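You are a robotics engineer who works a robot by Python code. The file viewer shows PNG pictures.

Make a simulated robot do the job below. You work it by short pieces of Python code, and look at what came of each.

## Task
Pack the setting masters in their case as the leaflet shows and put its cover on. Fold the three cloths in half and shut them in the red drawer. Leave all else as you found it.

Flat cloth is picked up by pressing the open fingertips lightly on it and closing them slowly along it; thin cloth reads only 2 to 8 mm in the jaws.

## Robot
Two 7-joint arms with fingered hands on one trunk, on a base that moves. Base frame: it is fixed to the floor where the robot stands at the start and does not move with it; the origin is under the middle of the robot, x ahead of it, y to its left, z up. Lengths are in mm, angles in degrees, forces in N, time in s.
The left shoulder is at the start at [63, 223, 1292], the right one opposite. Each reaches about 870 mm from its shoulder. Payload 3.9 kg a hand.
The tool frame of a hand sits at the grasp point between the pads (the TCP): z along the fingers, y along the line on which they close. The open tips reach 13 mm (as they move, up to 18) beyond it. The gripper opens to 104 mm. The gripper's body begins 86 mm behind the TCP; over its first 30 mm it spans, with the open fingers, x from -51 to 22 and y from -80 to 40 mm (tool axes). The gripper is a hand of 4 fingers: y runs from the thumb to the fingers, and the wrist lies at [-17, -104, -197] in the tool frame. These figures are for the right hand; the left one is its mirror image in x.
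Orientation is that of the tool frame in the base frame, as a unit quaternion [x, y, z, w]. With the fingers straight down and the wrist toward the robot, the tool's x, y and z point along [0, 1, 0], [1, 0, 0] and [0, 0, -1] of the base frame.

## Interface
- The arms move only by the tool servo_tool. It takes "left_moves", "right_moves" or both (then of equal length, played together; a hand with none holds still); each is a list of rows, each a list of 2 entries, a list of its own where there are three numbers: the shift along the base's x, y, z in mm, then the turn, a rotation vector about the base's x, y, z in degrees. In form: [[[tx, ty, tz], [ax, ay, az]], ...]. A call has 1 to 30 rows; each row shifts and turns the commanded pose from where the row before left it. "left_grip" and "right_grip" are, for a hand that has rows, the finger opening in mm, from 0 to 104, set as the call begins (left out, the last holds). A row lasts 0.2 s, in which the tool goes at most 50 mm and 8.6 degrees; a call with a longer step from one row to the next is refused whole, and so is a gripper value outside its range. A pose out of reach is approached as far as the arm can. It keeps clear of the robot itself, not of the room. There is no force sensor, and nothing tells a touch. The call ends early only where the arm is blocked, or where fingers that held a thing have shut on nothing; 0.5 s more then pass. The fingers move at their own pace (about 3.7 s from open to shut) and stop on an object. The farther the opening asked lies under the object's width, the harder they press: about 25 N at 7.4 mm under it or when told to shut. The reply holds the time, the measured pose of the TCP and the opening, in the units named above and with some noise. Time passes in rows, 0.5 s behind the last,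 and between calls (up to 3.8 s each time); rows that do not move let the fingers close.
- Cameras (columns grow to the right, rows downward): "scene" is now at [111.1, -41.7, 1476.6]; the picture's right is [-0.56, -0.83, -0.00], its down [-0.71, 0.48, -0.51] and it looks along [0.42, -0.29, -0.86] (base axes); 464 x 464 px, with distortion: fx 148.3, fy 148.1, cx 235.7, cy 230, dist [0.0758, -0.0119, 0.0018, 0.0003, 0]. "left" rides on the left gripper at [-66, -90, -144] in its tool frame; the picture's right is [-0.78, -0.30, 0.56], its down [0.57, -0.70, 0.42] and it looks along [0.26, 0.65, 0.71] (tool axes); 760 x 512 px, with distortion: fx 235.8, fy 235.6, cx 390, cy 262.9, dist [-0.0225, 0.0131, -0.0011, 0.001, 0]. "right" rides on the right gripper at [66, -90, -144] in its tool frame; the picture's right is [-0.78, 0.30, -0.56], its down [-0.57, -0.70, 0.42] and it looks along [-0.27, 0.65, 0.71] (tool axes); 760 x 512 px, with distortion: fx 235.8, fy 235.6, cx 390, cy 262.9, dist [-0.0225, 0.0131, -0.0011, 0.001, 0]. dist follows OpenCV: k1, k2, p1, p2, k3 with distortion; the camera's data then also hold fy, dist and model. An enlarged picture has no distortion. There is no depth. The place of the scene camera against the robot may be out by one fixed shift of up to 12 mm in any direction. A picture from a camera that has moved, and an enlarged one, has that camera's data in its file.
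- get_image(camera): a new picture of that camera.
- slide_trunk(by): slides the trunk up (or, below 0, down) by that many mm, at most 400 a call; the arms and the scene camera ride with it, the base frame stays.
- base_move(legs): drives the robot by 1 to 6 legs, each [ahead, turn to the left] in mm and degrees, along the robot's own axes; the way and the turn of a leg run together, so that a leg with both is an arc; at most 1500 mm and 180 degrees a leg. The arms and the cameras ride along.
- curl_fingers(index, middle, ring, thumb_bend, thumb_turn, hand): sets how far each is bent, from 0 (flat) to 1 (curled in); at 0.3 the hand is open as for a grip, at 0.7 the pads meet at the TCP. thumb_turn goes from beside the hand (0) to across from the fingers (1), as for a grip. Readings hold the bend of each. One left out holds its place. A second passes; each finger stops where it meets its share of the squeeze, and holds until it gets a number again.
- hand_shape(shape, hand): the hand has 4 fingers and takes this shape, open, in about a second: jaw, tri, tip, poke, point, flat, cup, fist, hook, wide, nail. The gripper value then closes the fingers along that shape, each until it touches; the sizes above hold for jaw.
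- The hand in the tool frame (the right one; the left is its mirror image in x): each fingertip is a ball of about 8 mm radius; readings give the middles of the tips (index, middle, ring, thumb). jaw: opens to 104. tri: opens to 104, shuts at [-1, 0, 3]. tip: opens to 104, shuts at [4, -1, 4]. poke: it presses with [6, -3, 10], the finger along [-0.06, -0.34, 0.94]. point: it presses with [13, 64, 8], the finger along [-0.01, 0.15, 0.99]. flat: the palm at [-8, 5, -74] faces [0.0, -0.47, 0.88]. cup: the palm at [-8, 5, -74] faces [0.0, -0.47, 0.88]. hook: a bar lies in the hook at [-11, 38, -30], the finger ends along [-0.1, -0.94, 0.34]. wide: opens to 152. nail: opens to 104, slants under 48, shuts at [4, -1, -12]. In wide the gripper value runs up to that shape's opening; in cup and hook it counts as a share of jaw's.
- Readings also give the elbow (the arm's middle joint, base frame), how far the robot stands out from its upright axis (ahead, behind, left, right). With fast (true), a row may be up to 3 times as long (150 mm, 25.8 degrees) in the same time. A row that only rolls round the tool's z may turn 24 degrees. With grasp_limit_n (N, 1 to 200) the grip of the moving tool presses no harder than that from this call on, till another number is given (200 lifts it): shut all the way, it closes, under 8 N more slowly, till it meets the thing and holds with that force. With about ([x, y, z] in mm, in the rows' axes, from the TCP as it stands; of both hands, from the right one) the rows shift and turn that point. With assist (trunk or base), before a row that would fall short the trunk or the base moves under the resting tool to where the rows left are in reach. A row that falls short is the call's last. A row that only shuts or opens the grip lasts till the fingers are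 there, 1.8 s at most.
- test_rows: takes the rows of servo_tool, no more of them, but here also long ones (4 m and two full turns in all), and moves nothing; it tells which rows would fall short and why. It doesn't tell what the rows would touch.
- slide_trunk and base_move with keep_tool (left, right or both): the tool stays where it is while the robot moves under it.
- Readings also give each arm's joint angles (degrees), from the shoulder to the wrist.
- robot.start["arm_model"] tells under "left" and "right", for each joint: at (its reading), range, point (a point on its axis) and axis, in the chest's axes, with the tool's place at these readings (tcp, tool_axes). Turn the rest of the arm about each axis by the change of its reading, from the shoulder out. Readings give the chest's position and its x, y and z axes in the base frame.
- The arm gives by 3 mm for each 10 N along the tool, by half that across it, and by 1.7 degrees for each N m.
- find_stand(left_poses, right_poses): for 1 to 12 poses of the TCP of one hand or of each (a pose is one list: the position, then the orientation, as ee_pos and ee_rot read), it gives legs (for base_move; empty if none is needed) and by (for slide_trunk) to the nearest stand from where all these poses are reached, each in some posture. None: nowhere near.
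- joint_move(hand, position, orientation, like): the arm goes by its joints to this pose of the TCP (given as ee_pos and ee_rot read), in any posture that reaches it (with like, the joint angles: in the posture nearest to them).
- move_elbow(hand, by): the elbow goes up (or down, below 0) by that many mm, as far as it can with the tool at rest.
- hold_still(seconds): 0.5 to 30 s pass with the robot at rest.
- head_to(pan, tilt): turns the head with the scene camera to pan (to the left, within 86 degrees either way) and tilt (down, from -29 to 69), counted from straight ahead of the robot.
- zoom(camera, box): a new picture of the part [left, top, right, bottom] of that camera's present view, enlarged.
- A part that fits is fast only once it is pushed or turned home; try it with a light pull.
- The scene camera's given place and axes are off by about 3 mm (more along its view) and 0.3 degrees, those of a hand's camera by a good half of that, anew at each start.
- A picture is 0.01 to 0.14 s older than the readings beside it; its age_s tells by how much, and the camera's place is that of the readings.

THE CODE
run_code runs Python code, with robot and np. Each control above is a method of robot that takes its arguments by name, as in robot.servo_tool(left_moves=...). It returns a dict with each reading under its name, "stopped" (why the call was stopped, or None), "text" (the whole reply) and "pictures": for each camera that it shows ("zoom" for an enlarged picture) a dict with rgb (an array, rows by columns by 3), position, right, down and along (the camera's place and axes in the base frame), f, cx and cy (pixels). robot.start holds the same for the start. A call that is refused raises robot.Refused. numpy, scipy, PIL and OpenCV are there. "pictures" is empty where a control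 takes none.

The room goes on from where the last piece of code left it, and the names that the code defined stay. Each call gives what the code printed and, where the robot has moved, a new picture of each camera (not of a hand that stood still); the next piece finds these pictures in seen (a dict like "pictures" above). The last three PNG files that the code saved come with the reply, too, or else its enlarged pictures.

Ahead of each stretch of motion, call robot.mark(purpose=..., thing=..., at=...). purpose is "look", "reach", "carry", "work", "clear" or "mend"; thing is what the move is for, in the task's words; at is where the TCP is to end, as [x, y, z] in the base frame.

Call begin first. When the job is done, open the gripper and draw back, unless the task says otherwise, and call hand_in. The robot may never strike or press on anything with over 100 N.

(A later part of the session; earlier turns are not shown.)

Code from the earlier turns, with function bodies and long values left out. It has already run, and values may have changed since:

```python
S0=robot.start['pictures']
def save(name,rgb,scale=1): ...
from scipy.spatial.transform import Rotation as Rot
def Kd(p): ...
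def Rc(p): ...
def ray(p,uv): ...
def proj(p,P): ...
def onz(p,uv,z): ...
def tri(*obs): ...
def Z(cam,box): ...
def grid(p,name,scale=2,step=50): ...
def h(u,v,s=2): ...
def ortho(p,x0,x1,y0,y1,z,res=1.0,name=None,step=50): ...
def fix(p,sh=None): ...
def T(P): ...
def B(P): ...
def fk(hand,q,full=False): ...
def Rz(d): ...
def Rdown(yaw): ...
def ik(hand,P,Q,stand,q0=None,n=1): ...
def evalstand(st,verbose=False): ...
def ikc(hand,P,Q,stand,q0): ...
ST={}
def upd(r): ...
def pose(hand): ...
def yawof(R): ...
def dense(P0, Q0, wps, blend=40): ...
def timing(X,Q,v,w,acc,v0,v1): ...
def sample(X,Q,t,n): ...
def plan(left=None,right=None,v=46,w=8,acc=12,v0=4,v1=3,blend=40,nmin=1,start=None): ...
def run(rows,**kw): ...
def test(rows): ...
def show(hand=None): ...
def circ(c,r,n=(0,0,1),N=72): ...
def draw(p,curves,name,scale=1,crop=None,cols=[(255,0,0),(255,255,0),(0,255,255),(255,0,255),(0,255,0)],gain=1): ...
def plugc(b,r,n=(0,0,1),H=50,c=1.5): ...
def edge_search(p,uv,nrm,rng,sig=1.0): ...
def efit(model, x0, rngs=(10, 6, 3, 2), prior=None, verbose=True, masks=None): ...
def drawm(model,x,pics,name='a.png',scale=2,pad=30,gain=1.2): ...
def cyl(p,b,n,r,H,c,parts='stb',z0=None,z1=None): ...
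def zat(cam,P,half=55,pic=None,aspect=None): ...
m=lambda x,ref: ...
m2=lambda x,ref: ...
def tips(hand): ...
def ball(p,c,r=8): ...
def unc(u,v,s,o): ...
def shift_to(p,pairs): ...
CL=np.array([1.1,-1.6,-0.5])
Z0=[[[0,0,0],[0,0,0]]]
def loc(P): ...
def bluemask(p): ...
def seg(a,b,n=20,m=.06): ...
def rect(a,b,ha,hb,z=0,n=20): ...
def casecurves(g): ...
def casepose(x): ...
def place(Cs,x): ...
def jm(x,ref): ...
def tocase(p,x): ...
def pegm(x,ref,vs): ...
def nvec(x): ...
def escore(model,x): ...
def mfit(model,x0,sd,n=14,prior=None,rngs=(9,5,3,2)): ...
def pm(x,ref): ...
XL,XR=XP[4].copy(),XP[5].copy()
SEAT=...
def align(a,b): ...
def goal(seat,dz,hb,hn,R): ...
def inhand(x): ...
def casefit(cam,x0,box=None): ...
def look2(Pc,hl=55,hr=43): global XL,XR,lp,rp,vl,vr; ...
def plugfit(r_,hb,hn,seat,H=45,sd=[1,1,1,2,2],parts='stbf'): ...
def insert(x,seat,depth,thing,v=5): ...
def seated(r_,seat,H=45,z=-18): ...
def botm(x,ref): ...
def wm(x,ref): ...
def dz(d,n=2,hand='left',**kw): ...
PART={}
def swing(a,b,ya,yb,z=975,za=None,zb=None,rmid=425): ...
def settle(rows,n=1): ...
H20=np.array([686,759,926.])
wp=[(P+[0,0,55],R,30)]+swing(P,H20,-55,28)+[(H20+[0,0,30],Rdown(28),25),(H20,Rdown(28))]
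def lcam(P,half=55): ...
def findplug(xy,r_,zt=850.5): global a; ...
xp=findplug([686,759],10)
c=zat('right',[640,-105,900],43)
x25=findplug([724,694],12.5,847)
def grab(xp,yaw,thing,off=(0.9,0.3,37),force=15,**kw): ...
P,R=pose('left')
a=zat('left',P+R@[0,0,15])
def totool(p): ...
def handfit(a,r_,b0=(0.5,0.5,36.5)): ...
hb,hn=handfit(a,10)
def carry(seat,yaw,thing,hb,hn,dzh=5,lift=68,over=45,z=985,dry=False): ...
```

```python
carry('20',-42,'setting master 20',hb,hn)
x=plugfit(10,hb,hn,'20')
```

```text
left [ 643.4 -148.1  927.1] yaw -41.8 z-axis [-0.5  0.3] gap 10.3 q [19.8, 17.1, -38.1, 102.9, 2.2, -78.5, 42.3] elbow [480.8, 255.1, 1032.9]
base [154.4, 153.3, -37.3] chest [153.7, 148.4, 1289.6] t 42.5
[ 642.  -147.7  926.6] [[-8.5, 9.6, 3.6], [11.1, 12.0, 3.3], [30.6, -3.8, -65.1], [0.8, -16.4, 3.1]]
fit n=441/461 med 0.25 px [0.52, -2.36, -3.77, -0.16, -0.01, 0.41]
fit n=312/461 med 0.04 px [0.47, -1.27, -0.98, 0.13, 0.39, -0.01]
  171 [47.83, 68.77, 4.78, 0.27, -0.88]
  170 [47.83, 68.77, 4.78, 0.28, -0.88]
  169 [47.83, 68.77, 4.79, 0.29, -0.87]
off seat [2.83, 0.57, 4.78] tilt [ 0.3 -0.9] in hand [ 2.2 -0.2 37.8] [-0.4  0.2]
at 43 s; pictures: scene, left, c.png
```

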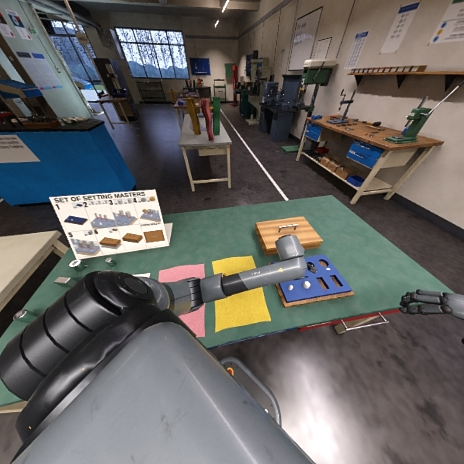

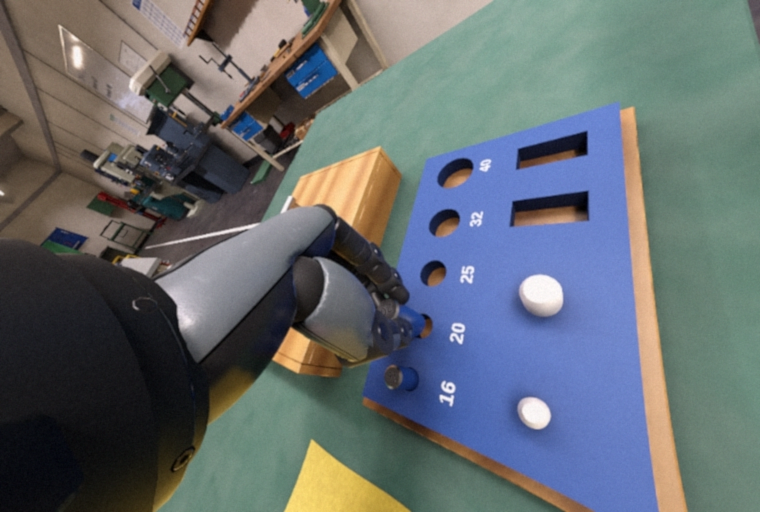

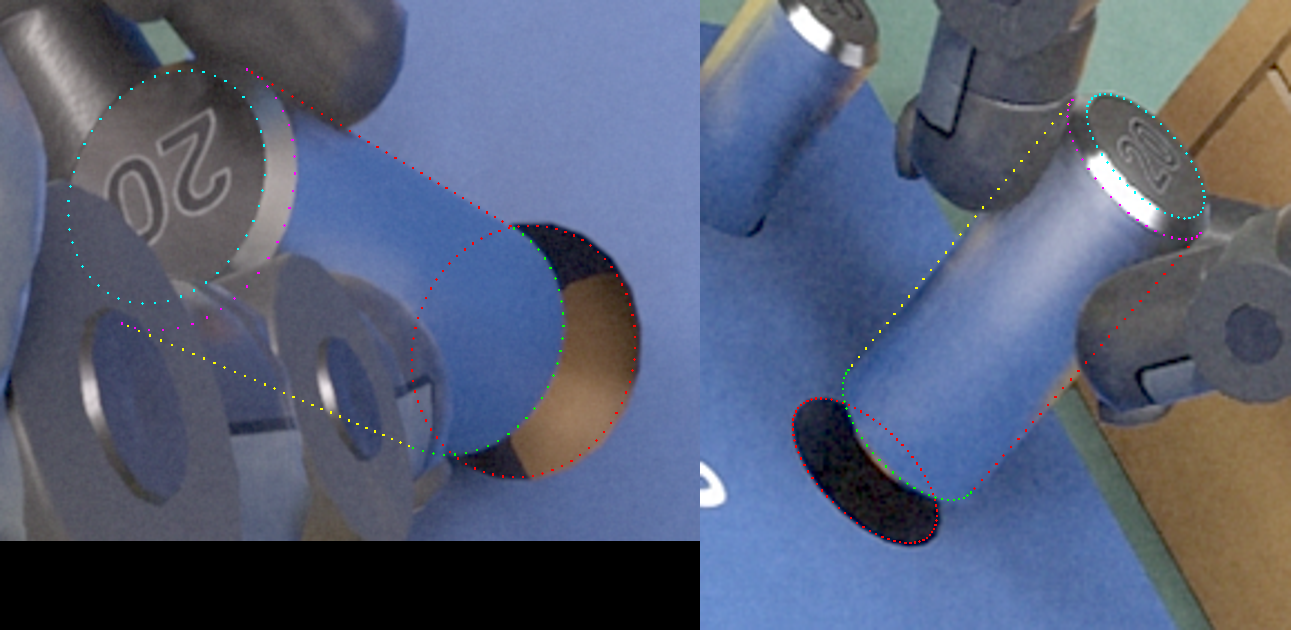

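```python
def insert(x,seat,depth,thing,v=5,R_=None):
    hb,hn=inhand(x);P,R=pose('left')
    G1,R1=goal(seat,min(1.8,x[2]-1),hb,hn,R if R_ is None else R_);G2,_=goal(seat,-depth,hb,hn,R1)
    robot.mark(purpose='carry',thing=thing,at=G2.tolist())
    r1=plan(left=[(G1,R1)],v=v,acc=2,v0=1.5,v1=1,nmin=2);r2=plan(left=[(G2,R1)],v=v,acc=2,v0=1.5,v1=2,start={'left':(G1,R1)})
    run({'left_moves':r1['left_moves']+r2['left_moves']+Z0});show('left');print('aim',G2,ST['left_fingertips']);return hb,hn
insert(x,'20',20,'setting master 20');x=seated(10,'20')
```

```text
left [ 640.3 -148.7  904.1] yaw -41.8 z-axis [-0.2 -0.6] gap 10.3 q [17.9, 17.0, -39.2, 100.8, 0.2, -74.2, 43.4] elbow [474.0, 261.0, 1029.0]
base [154.4, 153.3, -37.3] chest [153.4, 148.6, 1289.6] t 44.6
aim [ 640.4 -148.6  902.3] [[-7.8, 11.1, 5.2], [11.1, 12.0, 3.3], [30.6, -3.8, -65.1], [0.2, -15.3, 3.0]]
fit n=421/461 med 0.25 px [0.52, -2.37, -3.74, -0.12, -0.0, 0.41]
fit n=308/461 med 0.22 px [0.31, -1.22, -0.88, 0.09, 0.42, -0.01]
  101 [45.62, 67.48, -17.84, -0.91, 0.44]
  100 [45.54, 67.48, -17.84, -0.83, 0.45]
  100 [45.54, 67.5, -17.85, -0.82, 0.42]
off seat [  0.6  -0.7 -17.8] tilt [-0.9  0.4] in hand [ 2.5  0.8 37.3]
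at 45 s; pictures: scene, left, c.png
```

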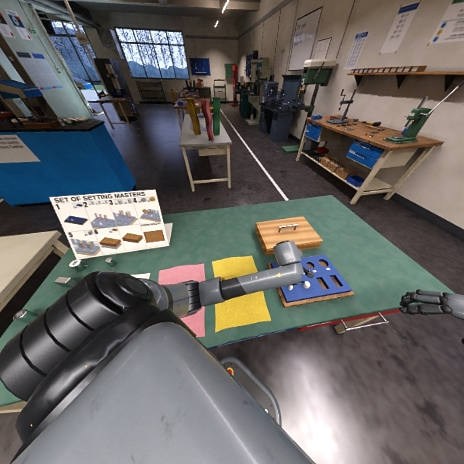

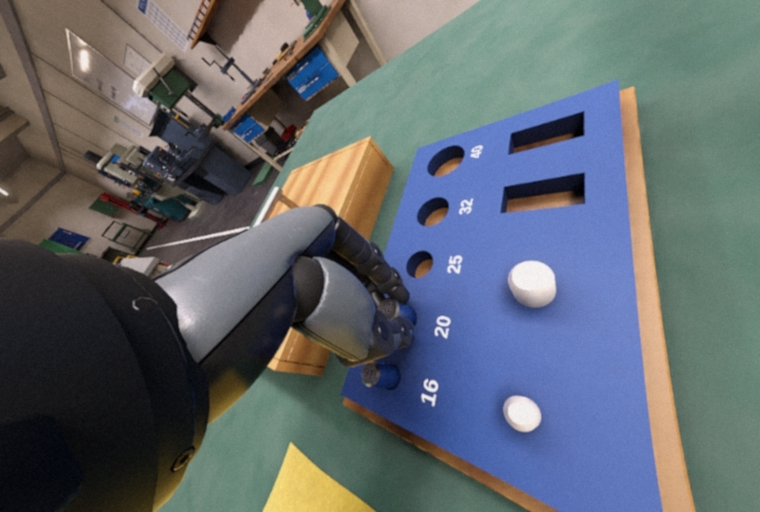

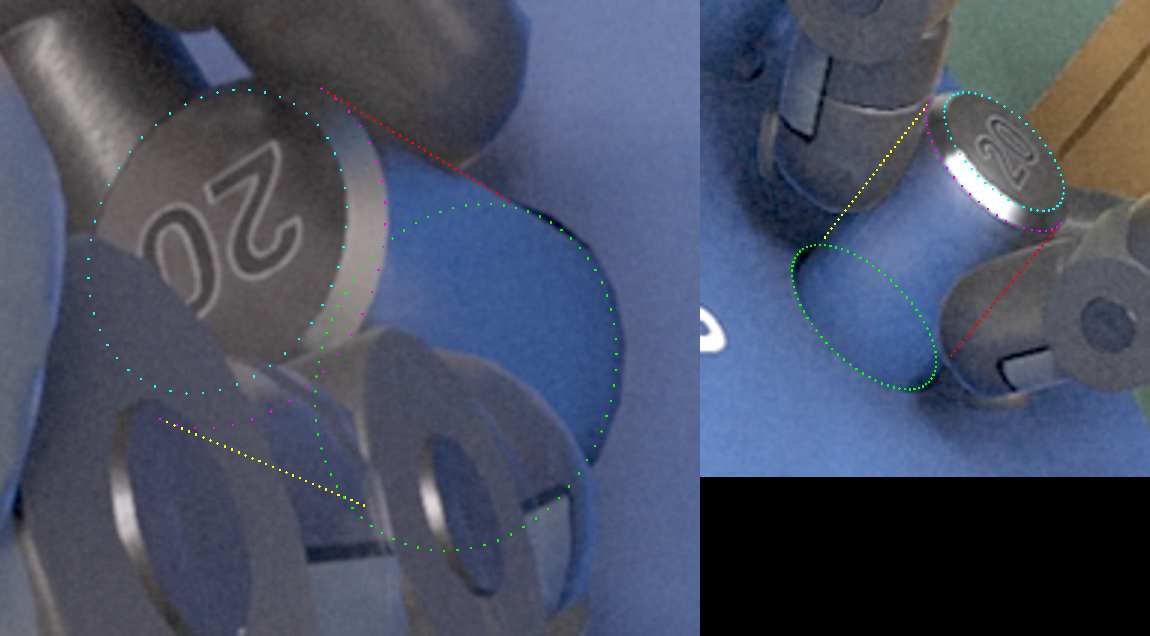

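```python
def release(gap,thing):
    robot.mark(purpose='clear',thing=thing,at=pose('left')[0].tolist());upd(robot.servo_tool(left_moves=Z0,left_grip=gap))
def fetch(G,yaw,thing,gap,up=50,over=55,dry=False,z=975,R_=None):
    P,R=pose('left');G=np.array(G,float);RG=Rdown(yaw) if R_ is None else R_
    rows=settle(plan(left=[(P+[0,0,up],R,22)]+swing(P,G,yawof(R),yaw,z=z)+[(G+[0,0,over],RG,22),(G,RG)]))
    if dry: return test(rows)
    robot.mark(purpose='reach',thing=thing,at=G.tolist());run(rows,left_grip=gap);show('left');print(G)
release(31,'setting master 20')
G=x25-Rdown(33)@[0.9,0,37]
fetch(G,33,'setting master 25',41)
xp=findplug(x25[:2],12.5,847);P,R=pose('left');print(R.T@(xp-P))
```

```text
left [723.7 693.5 884. ] yaw 32.8 z-axis [0.  0.3] gap 38.6 q [-34.6, 29.5, 48.6, 90.5, 30.4, -54.9, 24.6] elbow [313.1, 495.8, 1090.0]
base [154.4, 153.3, -37.3] chest [153.7, 148.8, 1290.3] t 52.6
[724.3 693.  883.8]
  72 [723.34, 692.95, 847.79]
  72 [723.32, 692.91, 847.85]
  72 [723.26, 692.79, 848.02]
[-0.4 -0.7 36.2]
at 53 s; pictures: scene, left, c.png
```

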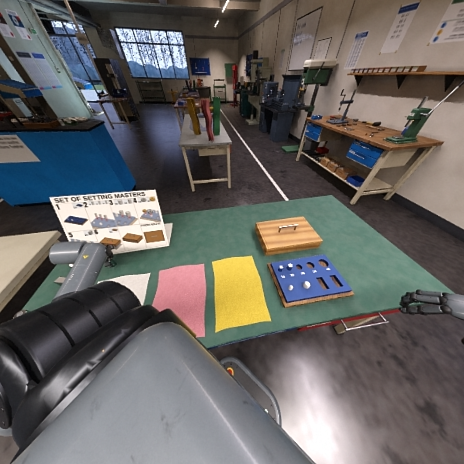

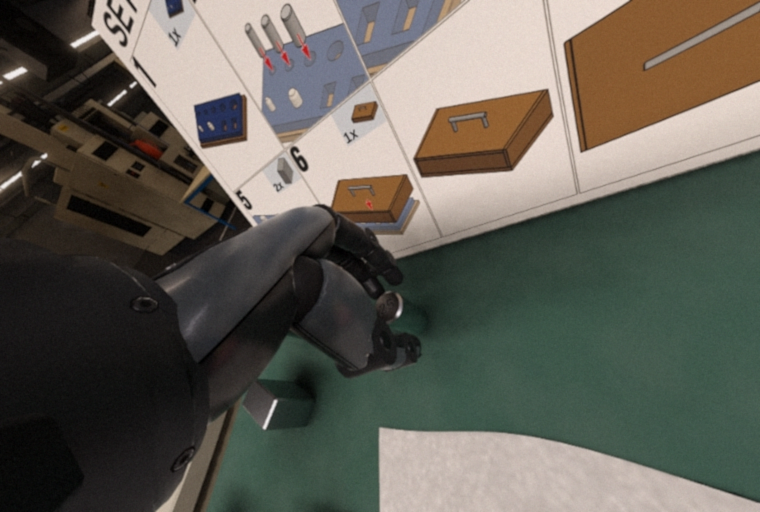

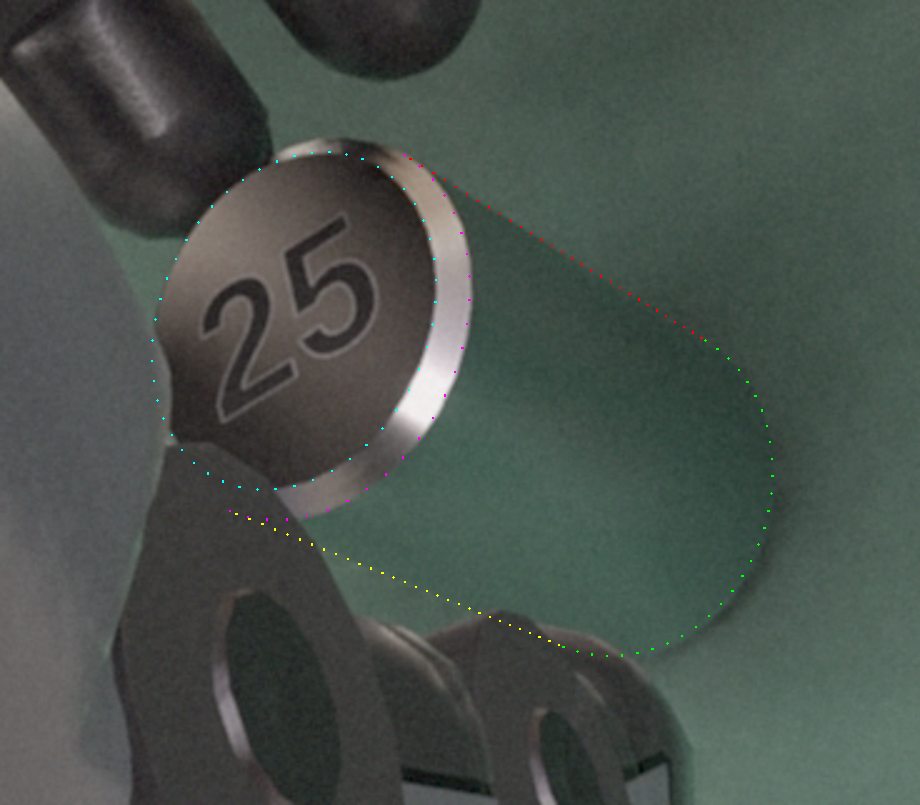

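```python
def close_on(xp,thing,off=(1.6,-0.8,37),force=15):
    P,R=pose('left');d=np.array(xp)-R@np.array(off)-P
    robot.mark(purpose='reach',thing=thing,at=(P+d).tolist())
    n=max(1,int(np.ceil(np.linalg.norm(d)/4)))
    upd(robot.servo_tool(left_moves=[[(d/n).tolist(),[0,0,0]]]*n+Z0,left_grip=0,grasp_limit_n=force));show('left');print(d,ST['left_fingertips'])
close_on(xp,'setting master 25')
P,R=pose('left');a=zat('left',P+R@[0,0,15]);hb,hn=handfit(a,12.5)
```

```text
left [724.7 691.5 884.9] yaw 32.8 z-axis [0.  0.3] gap 22.1 q [-34.6, 29.4, 48.5, 90.9, 30.1, -55.2, 24.9] elbow [313.0, 495.1, 1088.8]
base [154.4, 153.3, -37.3] chest [153.7, 148.8, 1290.3] t 53.4
[ 1.2 -1.6  0.8] [[-8.4, 19.1, 4.5], [11.5, 18.5, 3.9], [29.7, -7.0, -54.2], [0.3, -19.0, 3.3]]
  65 [0.72, 0.76, 37.25, 0.27, 0.44]
  65 [0.69, 0.71, 37.11, 0.23, 0.4]
  65 [0.71, 0.78, 37.25, 0.27, 0.42]
at 53 s; pictures: scene, left, a.png
```

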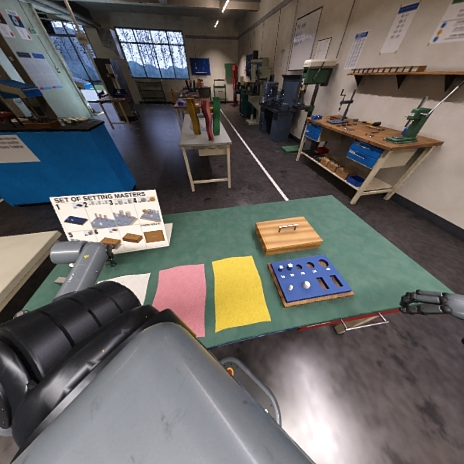

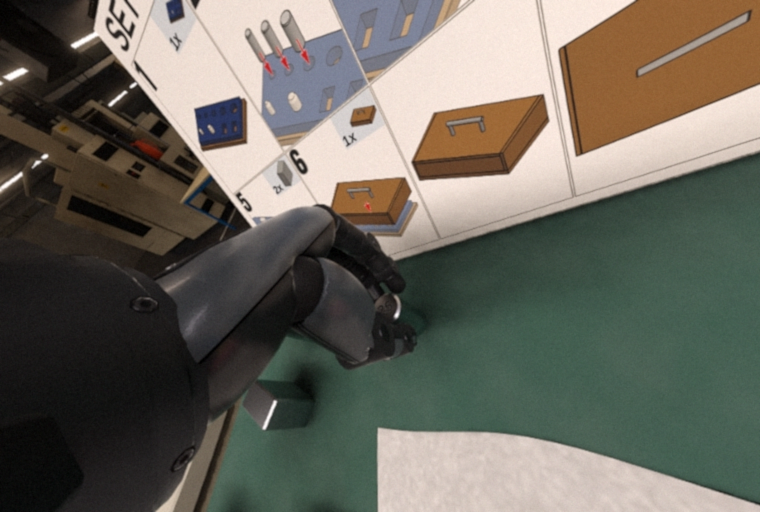

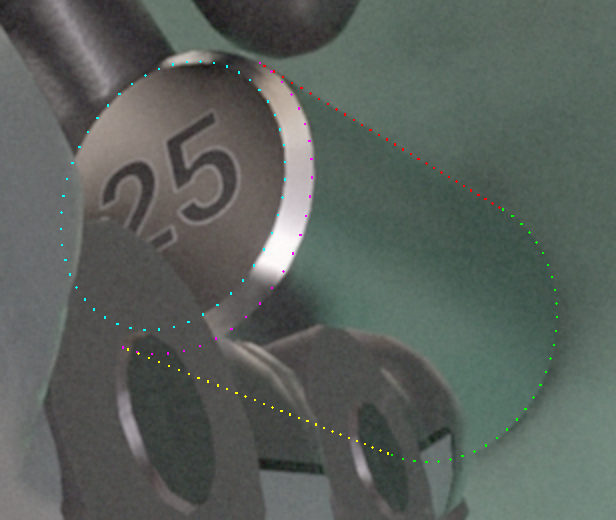

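```python
upd(robot.servo_tool(left_moves=Z0*3,left_grip=0));print(ST['left_finger_gap'],ST['left_fingertips'],ST['time'])
P,R=pose('left');a=zat('left',P+R@[0,0,15]);hb,hn=handfit(a,12.5)
assert 12<ST['left_finger_gap']<21.5
hb=hb+[1.2,0,0.5]
carry('25',-45,'setting master 25',hb,hn)
x=plugfit(12.5,hb,hn,'25')
```

```text
16.5 [[-8.8, 15.4, 4.1], [11.1, 17.0, 3.8], [30.2, -5.7, -63.7], [-0.1, -17.0, 2.8]] 55.2
  63 [0.42, 0.44, 36.68, 0.71, 0.42]
  63 [0.46, 0.52, 36.86, 0.74, 0.47]
  63 [0.47, 0.51, 36.83, 0.71, 0.47]
left [ 647.9 -197.4  926.8] yaw -44.8 z-axis [ 0.9 -0. ] gap 15.4 q [28.4, 16.2, -42.6, 93.8, 5.1, -74.6, 44.9] elbow [505.1, 220.0, 1052.9]
base [154.4, 153.3, -37.3] chest [153.9, 148.4, 1290.2] t 61.3
[ 647.3 -197.6  926.9] [[-8.8, 15.4, 4.1], [11.1, 17.0, 3.8], [30.7, -4.1, -63.9], [-0.1, -17.0, 2.8]]
fit n=387/461 med 0.24 px [0.26, -2.03, -4.06, -0.13, -0.18, 0.42]
fit n=301/461 med 0.21 px [0.31, -1.25, -0.94, 0.1, 0.43, 0.0]
  175 [46.65, 16.64, 4.19, 1.44, 0.66]
  175 [46.65, 16.64, 4.19, 1.44, 0.65]
  175 [46.65, 16.64, 4.19, 1.44, 0.66]
off seat [1.65, -1.37, 4.19] tilt [1.4 0.7] in hand [ 1.6  1.7 38.1] [2.1 0.7]
at 61 s; pictures: scene, left, a.png, c.png
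```

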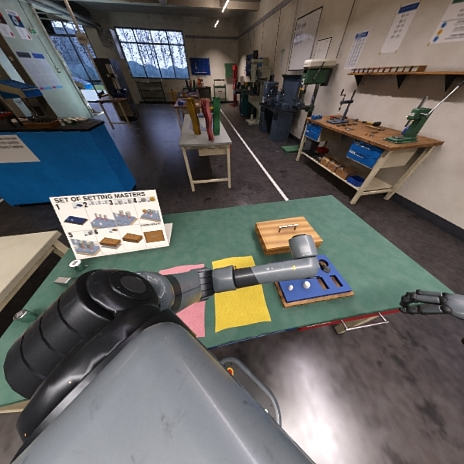

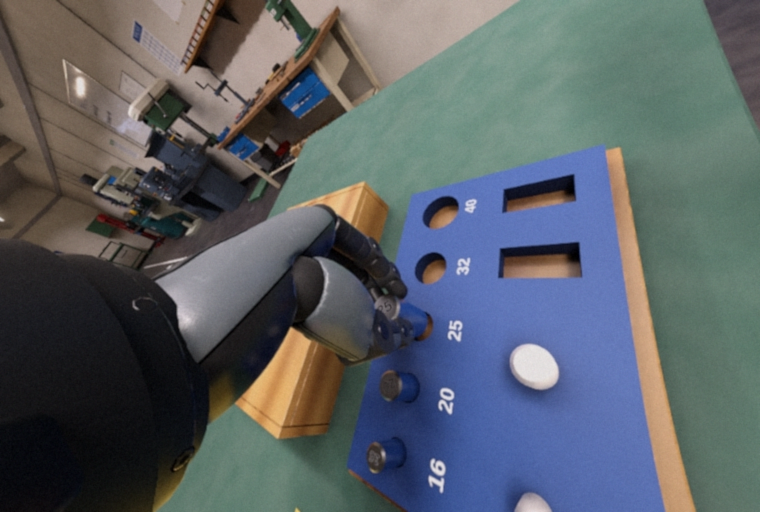

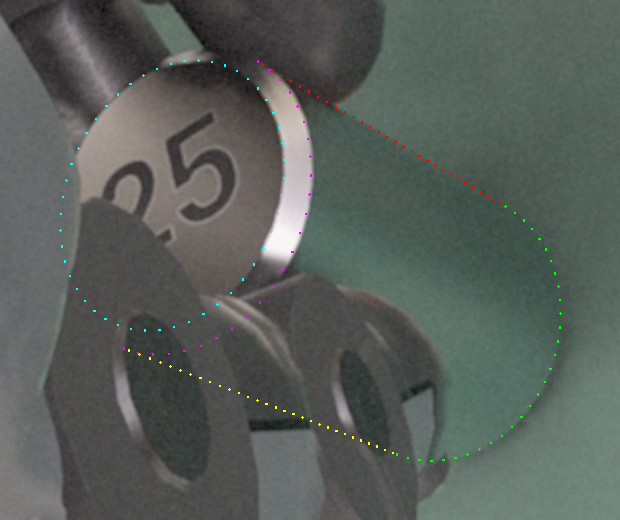

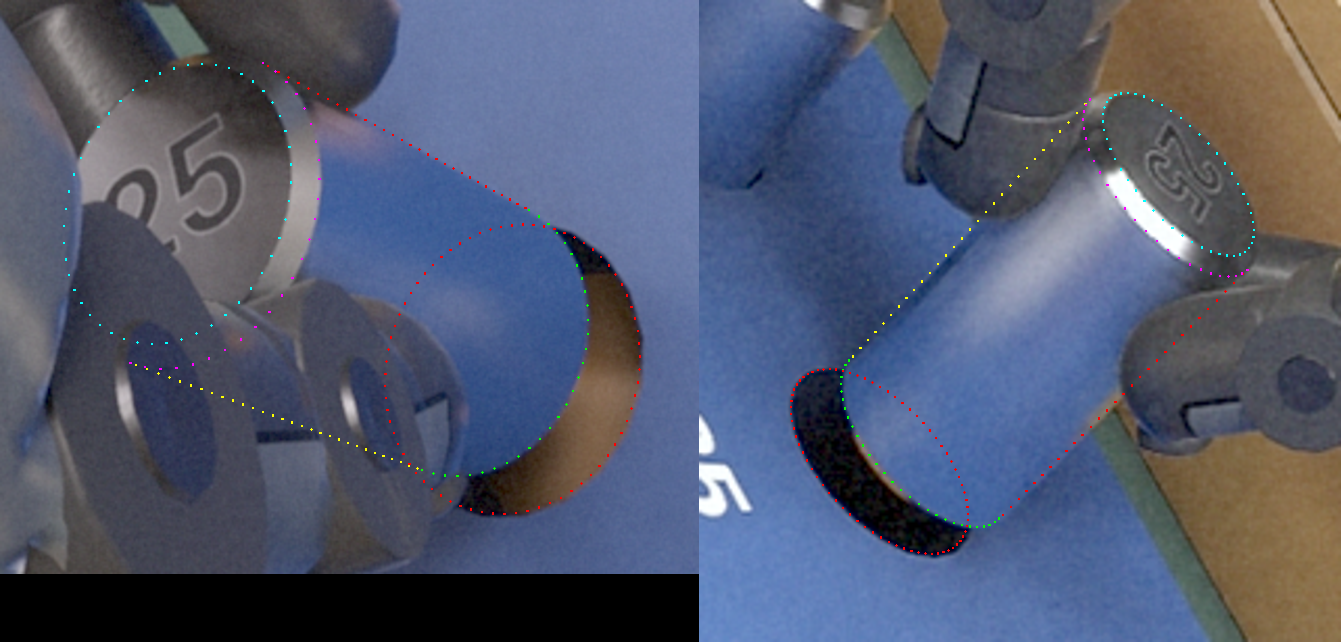

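```python
insert(x,'25',20,'setting master 25');x=seated(12.5,'25')
print(PART)
```

```text
left [ 644.7 -197.3  904.3] yaw -44.8 z-axis [2.3 1. ] gap 15.4 q [27.6, 15.6, -44.7, 91.0, 2.2, -72.2, 46.1] elbow [500.0, 221.2, 1049.2]
base [154.4, 153.3, -37.3] chest [153.5, 148.8, 1290.3] t 63.2
aim [ 645.3 -196.9  902.5] [[-8.8, 15.4, 4.1], [11.1, 17.0, 3.8], [30.7, -4.1, -63.9], [-0.1, -17.0, 2.8]]
fit n=370/461 med 0.24 px [-0.03, -1.79, -4.05, -0.23, -0.16, 0.36]
fit n=283/461 med 0.22 px [0.22, -0.96, -0.64, 0.07, 0.43, 0.01]
  116 [45.03, 17.77, -17.73, -0.38, -0.16]
  116 [45.03, 17.79, -17.73, -0.38, -0.17]
  116 [45.0, 17.8, -17.71, -0.37, -0.19]
off seat [  0.   -0.2 -17.7] tilt [-0.4 -0.2] in hand [ 2.   1.8 37.7]
{'20': array([685.3, 758.7, 900.5]), '25': array([726.7, 694. , 900.5]), '32': array([515.8, 863. , 900.5]), '40': array([719.3, 827.2, 900.5])}
at 63 s; pictures: scene, left, c.png
```

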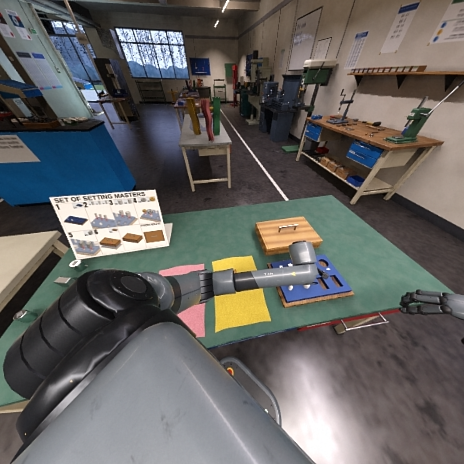

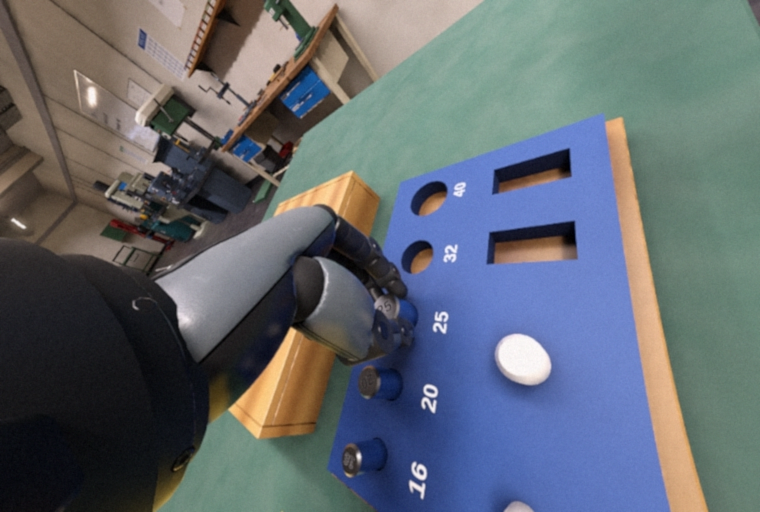

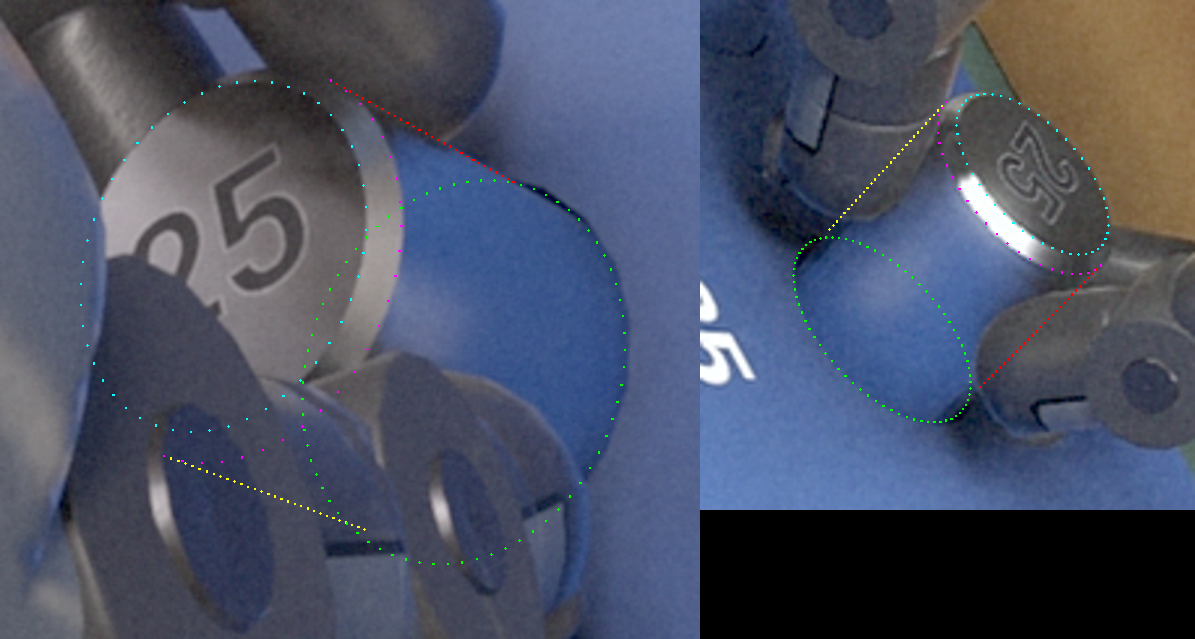

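```python
release(35,'setting master 25')
G=np.array([512.3,862.5,847])-Rdown(55)@[1.6,-0.8,37]
fetch(G,55,'setting master 32',54)
xp=findplug([512.3,862.5],16,847);P,R=pose('left');print(R.T@(xp-P))
```

```text
left [513.1 862.3 883.1] yaw 54.8 z-axis [ 0.2 -0.2] gap 52.7 q [-46.6, 22.2, 65.8, 79.0, 40.8, -49.4, 17.7] elbow [240.2, 500.0, 1115.9]
base [154.4, 153.3, -37.3] chest [153.5, 148.7, 1290.5] t 72.0
[514.1 862.2 884. ]
  62 [512.3, 860.91, 848.27]
  62 [512.35, 861.27, 847.65]
  62 [512.31, 860.99, 848.13]
[ 0.  -1.6 34.8]
at 72 s; pictures: scene, left, c.png
```

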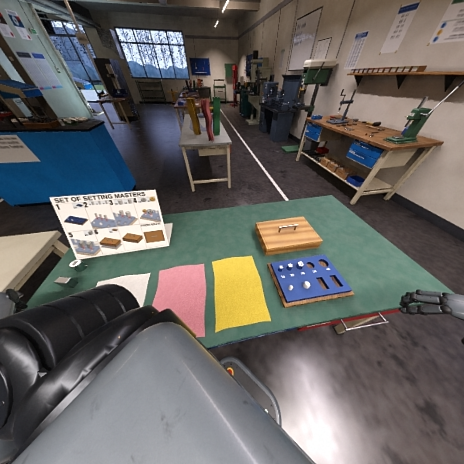

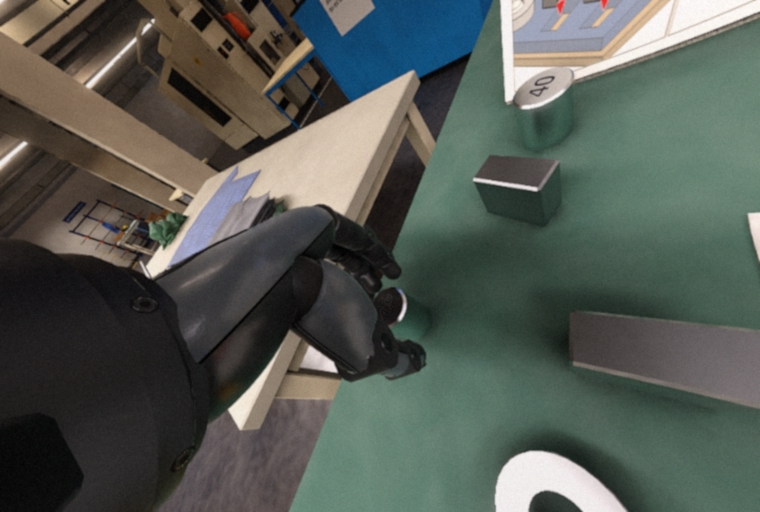

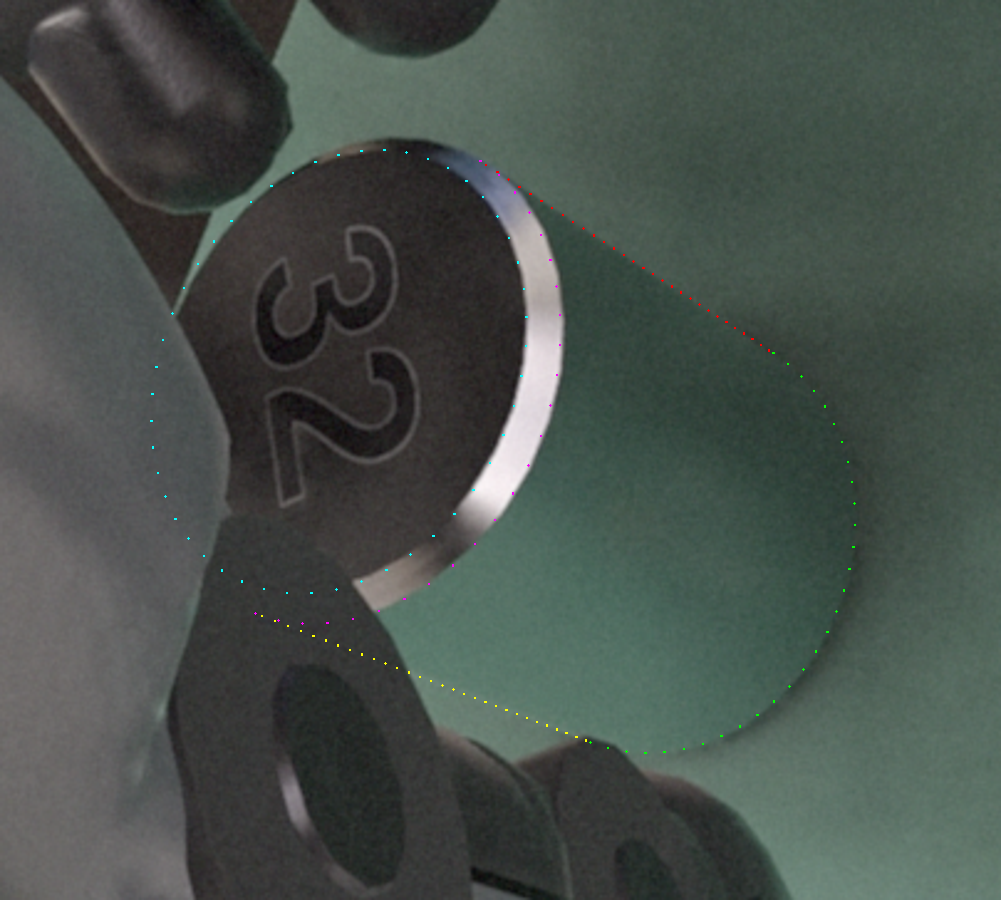

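```python
x40=findplug([715.8,826.7],20,847)
vB1=lcam([635,815,870]);vA1=lcam([545,735,880],130);save('b.png',vB1['rgb'])
def close_on(xp,thing,off=(1.2,-0.8,36.5),force=15,n0=7):
    P,R=pose('left');d=np.array(xp)-R@np.array(off)-P
    robot.mark(purpose='reach',thing=thing,at=(P+d).tolist())
    if np.linalg.norm(d)<1.2: rows=Z0
    else:
        n=max(1,int(np.ceil(np.linalg.norm(d)/4)));rows=[[(d/n).tolist(),[0,0,0]]]*n+Z0*n0
    upd(robot.servo_tool(left_moves=rows,left_grip=0,grasp_limit_n=force));show('left');print(d,ST['left_fingertips'])
close_on(xp+[0,0,-0.6],'setting master 32',force=18)
P,R=pose('left');a=zat('left',P+R@[0,0,15]);hb,hn=handfit(a,16)
```

```text
82 [716.08, 826.43, 846.45]
  81 [715.99, 826.38, 846.53]
  81 [715.3, 826.09, 847.12]
left [514.5 861.3 884.8] yaw 54.8 z-axis [ 0.1 -0. ] gap 24.8 q [-46.6, 22.1, 65.8, 79.5, 40.6, -49.6, 18.0] elbow [239.1, 500.0, 1115.9]
base [154.4, 153.3, -37.3] chest [153.6, 148.9, 1290.5] t 74.0
[ 0.5 -1.3  1.1] [[-9.0, 18.8, 4.6], [11.4, 21.6, 4.6], [29.9, -6.8, -59.1], [-0.2, -19.8, 2.9]]
  63 [0.84, -0.05, 37.54, -0.19, 0.41]
  63 [0.86, -0.03, 37.6, -0.2, 0.43]
  63 [0.83, -0.04, 37.58, -0.17, 0.42]
at 74 s; pictures: scene, left, c.png, b.png, a.png
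```

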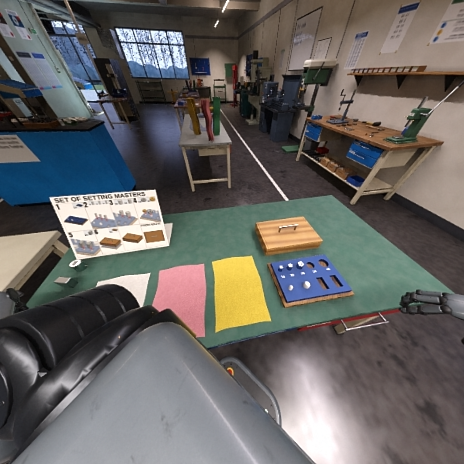

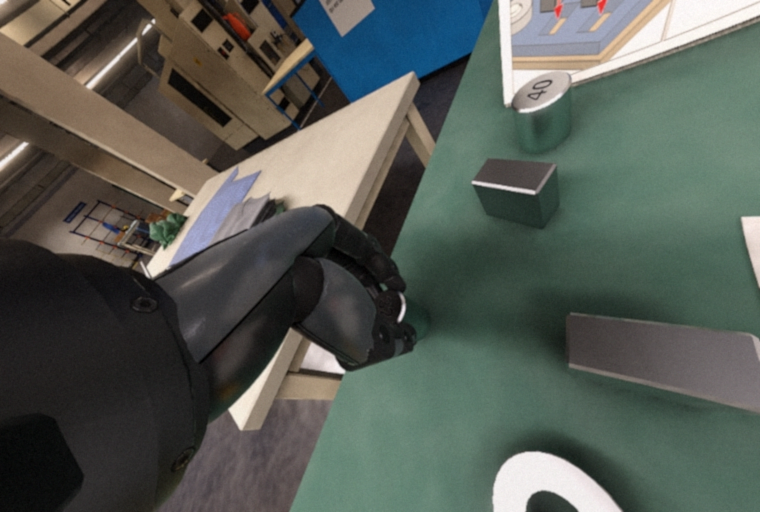

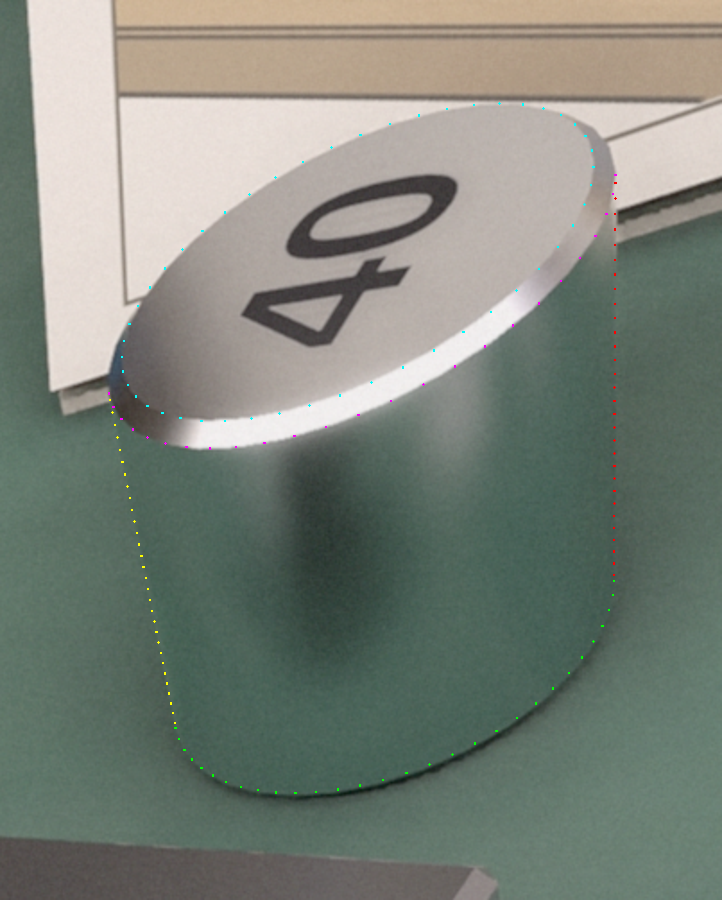

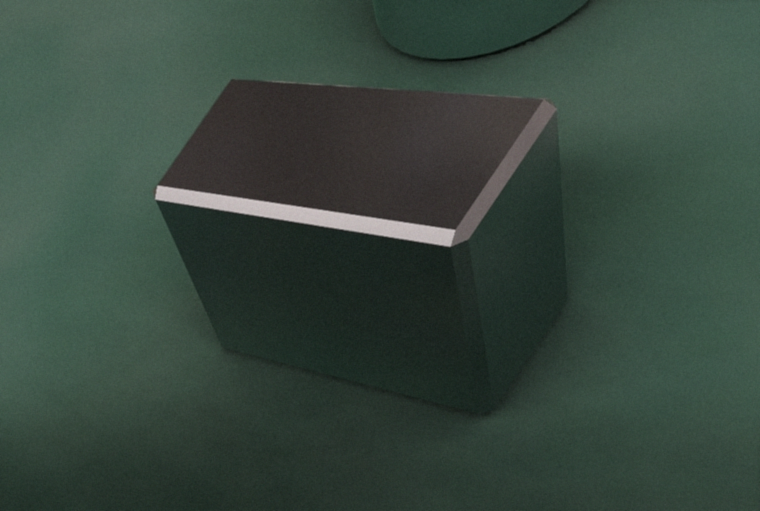

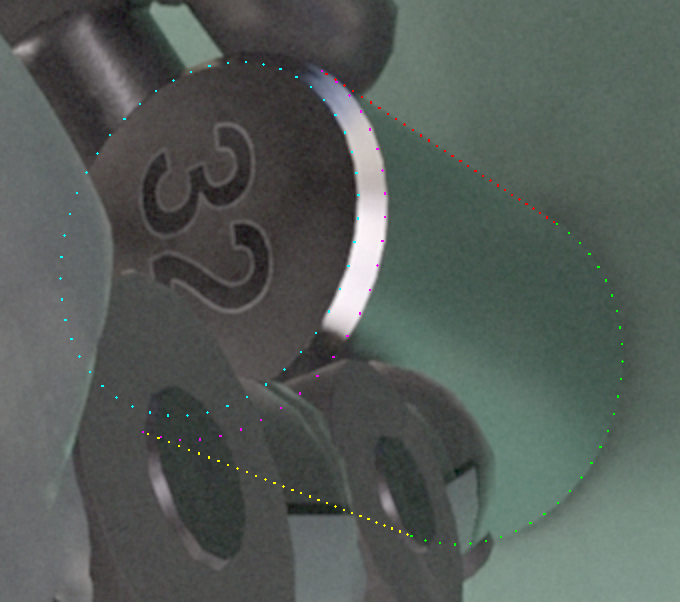

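```python
hb=hb+[1.0,0.5,0.3]
carry('32',-50,'setting master 32',hb,hn)
x=plugfit(16,hb,hn,'32')
```

```text
left [ 655.  -253.2  926.7] yaw -50.1 z-axis [ 0.1 -0.7] gap 22.7 q [37.8, 13.0, -44.8, 81.5, 11.7, -68.2, 42.2] elbow [521.0, 177.0, 1077.4]
base [154.4, 153.3, -37.3] chest [153.8, 148.2, 1289.7] t 81.3
[ 655.3 -252.1  927.6] [[-8.5, 19.3, 2.9], [11.5, 20.1, 3.4], [30.1, -4.5, -65.3], [0.0, -19.6, 3.0]]
fit n=307/461 med 0.24 px [-0.21, -1.93, -4.51, -0.21, -0.31, 0.4]
fit n=287/461 med 0.23 px [0.28, -1.35, -0.96, 0.11, 0.43, 0.02]
  179 [45.99, -39.17, 3.45, 0.61, -0.53]
  179 [45.99, -39.17, 3.46, 0.61, -0.54]
  179 [46.0, -39.17, 3.45, 0.6, -0.54]
off seat [0.99, -1.02, 3.45] tilt [ 0.6 -0.5] in hand [ 3.   1.2 38.9] [-0.2  1. ]
at 81 s; pictures: scene, left, c.png
```

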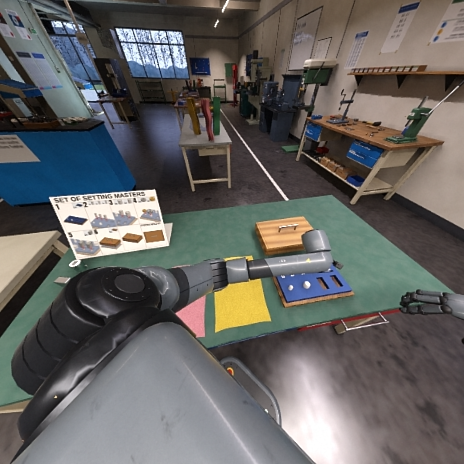

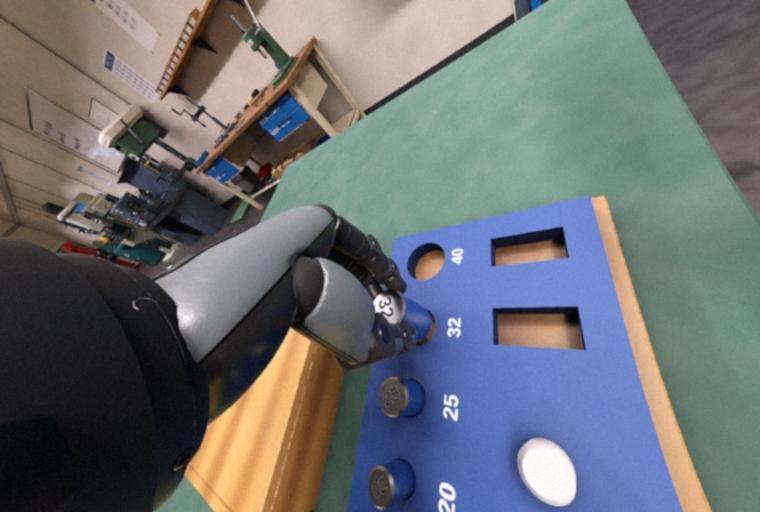

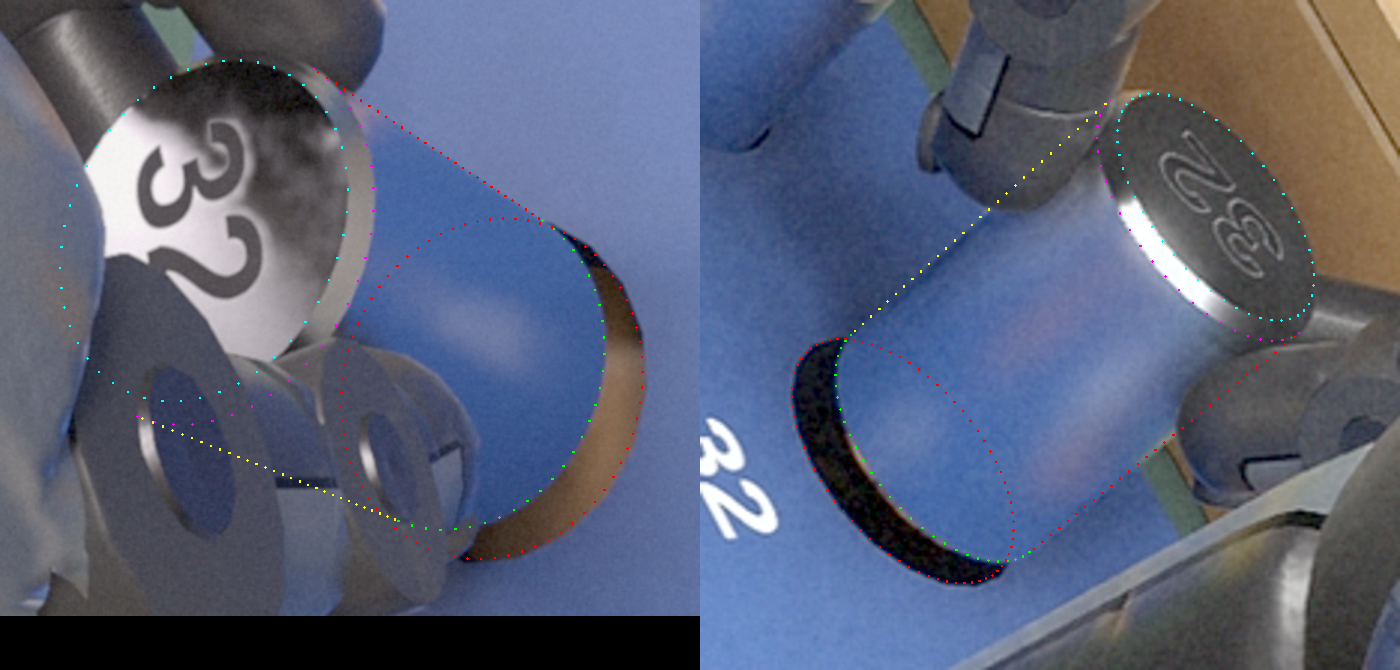

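```python
insert(x,'32',20,'setting master 32');x=seated(16,'32')
def campose(hand,P,R):
    p=dict(S0[hand]);P0,R0_=np.array(robot.start[hand+'_ee_pos']),Rot.from_quat(robot.start[hand+'_ee_rot']).as_matrix()
    p['position']=P+R@R0_.T@(np.array(p['position'])-P0)
    for k in('right','down','along'): p[k]=R@R0_.T@np.array(p[k])
    return p
P,R=pose('right');t,Rm=casepose(XR)
for d,yw in [([0,0,0],45),([0,0,-60],45),([0,-20,-60],40),([0,-20,-50],30),([10,-30,-70],35)]:
    p=campose('right',P+d,Rdown(yw));print(d,yw,{k:proj(p,t+Rm@(np.array(SEAT[k])+o)).round().tolist() for k,o in(('40',[0,-22,0]),('s2',[25,-14,0]),('peg1',[0,0,0]))})
```

```text
left [ 653.4 -251.9  905.7] yaw -50.1 z-axis [ 1.  -1.2] gap 22.7 q [36.2, 12.7, -46.0, 79.6, 9.4, -64.7, 43.3] elbow [514.8, 181.0, 1070.8]
base [154.4, 153.3, -37.3] chest [153.4, 148.7, 1289.8] t 83.2
aim [ 653.5 -252.1  903.2] [[-8.5, 19.3, 2.9], [11.5, 20.1, 3.4], [30.1, -4.5, -65.3], [0.0, -19.6, 3.0]]
fit n=293/461 med 0.24 px [-0.38, -1.18, -4.13, -0.17, -0.23, 0.37]
fit n=277/461 med 0.24 px [0.24, -0.74, -0.7, 0.12, 0.45, -0.01]
  118 [44.74, -38.6, -17.77, -0.05, 0.05]
  118 [44.75, -38.6, -17.77, -0.06, 0.06]
  118 [44.77, -38.62, -17.77, -0.09, 0.08]
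off seat [ -0.3  -0.4 -17.8] tilt [-0.   0.1] in hand [ 2.7  0.9 38.8]
[0, 0, 0] 45 {'40': [442.0, 247.0], 's2': [420.0, 249.0], 'peg1': [357.0, 149.0]}
[0, 0, -60] 45 {'40': [466.0, 231.0], 's2': [444.0, 232.0], 'peg1': [374.0, 122.0]}
[0, -20, -60] 40 {'40': [452.0, 211.0], 's2': [431.0, 212.0], 'peg1': [353.0, 103.0]}
[0, -20, -50] 30 {'40': [429.0, 193.0], 's2': [408.0, 198.0], 'peg1': [312.0, 88.0]}
[10, -30, -70] 35 {'40': [441.0, 192.0], 's2': [419.0, 194.0], 'peg1': [329.0, 80.0]}
at 83 s; pictures: scene, left, c.png
```

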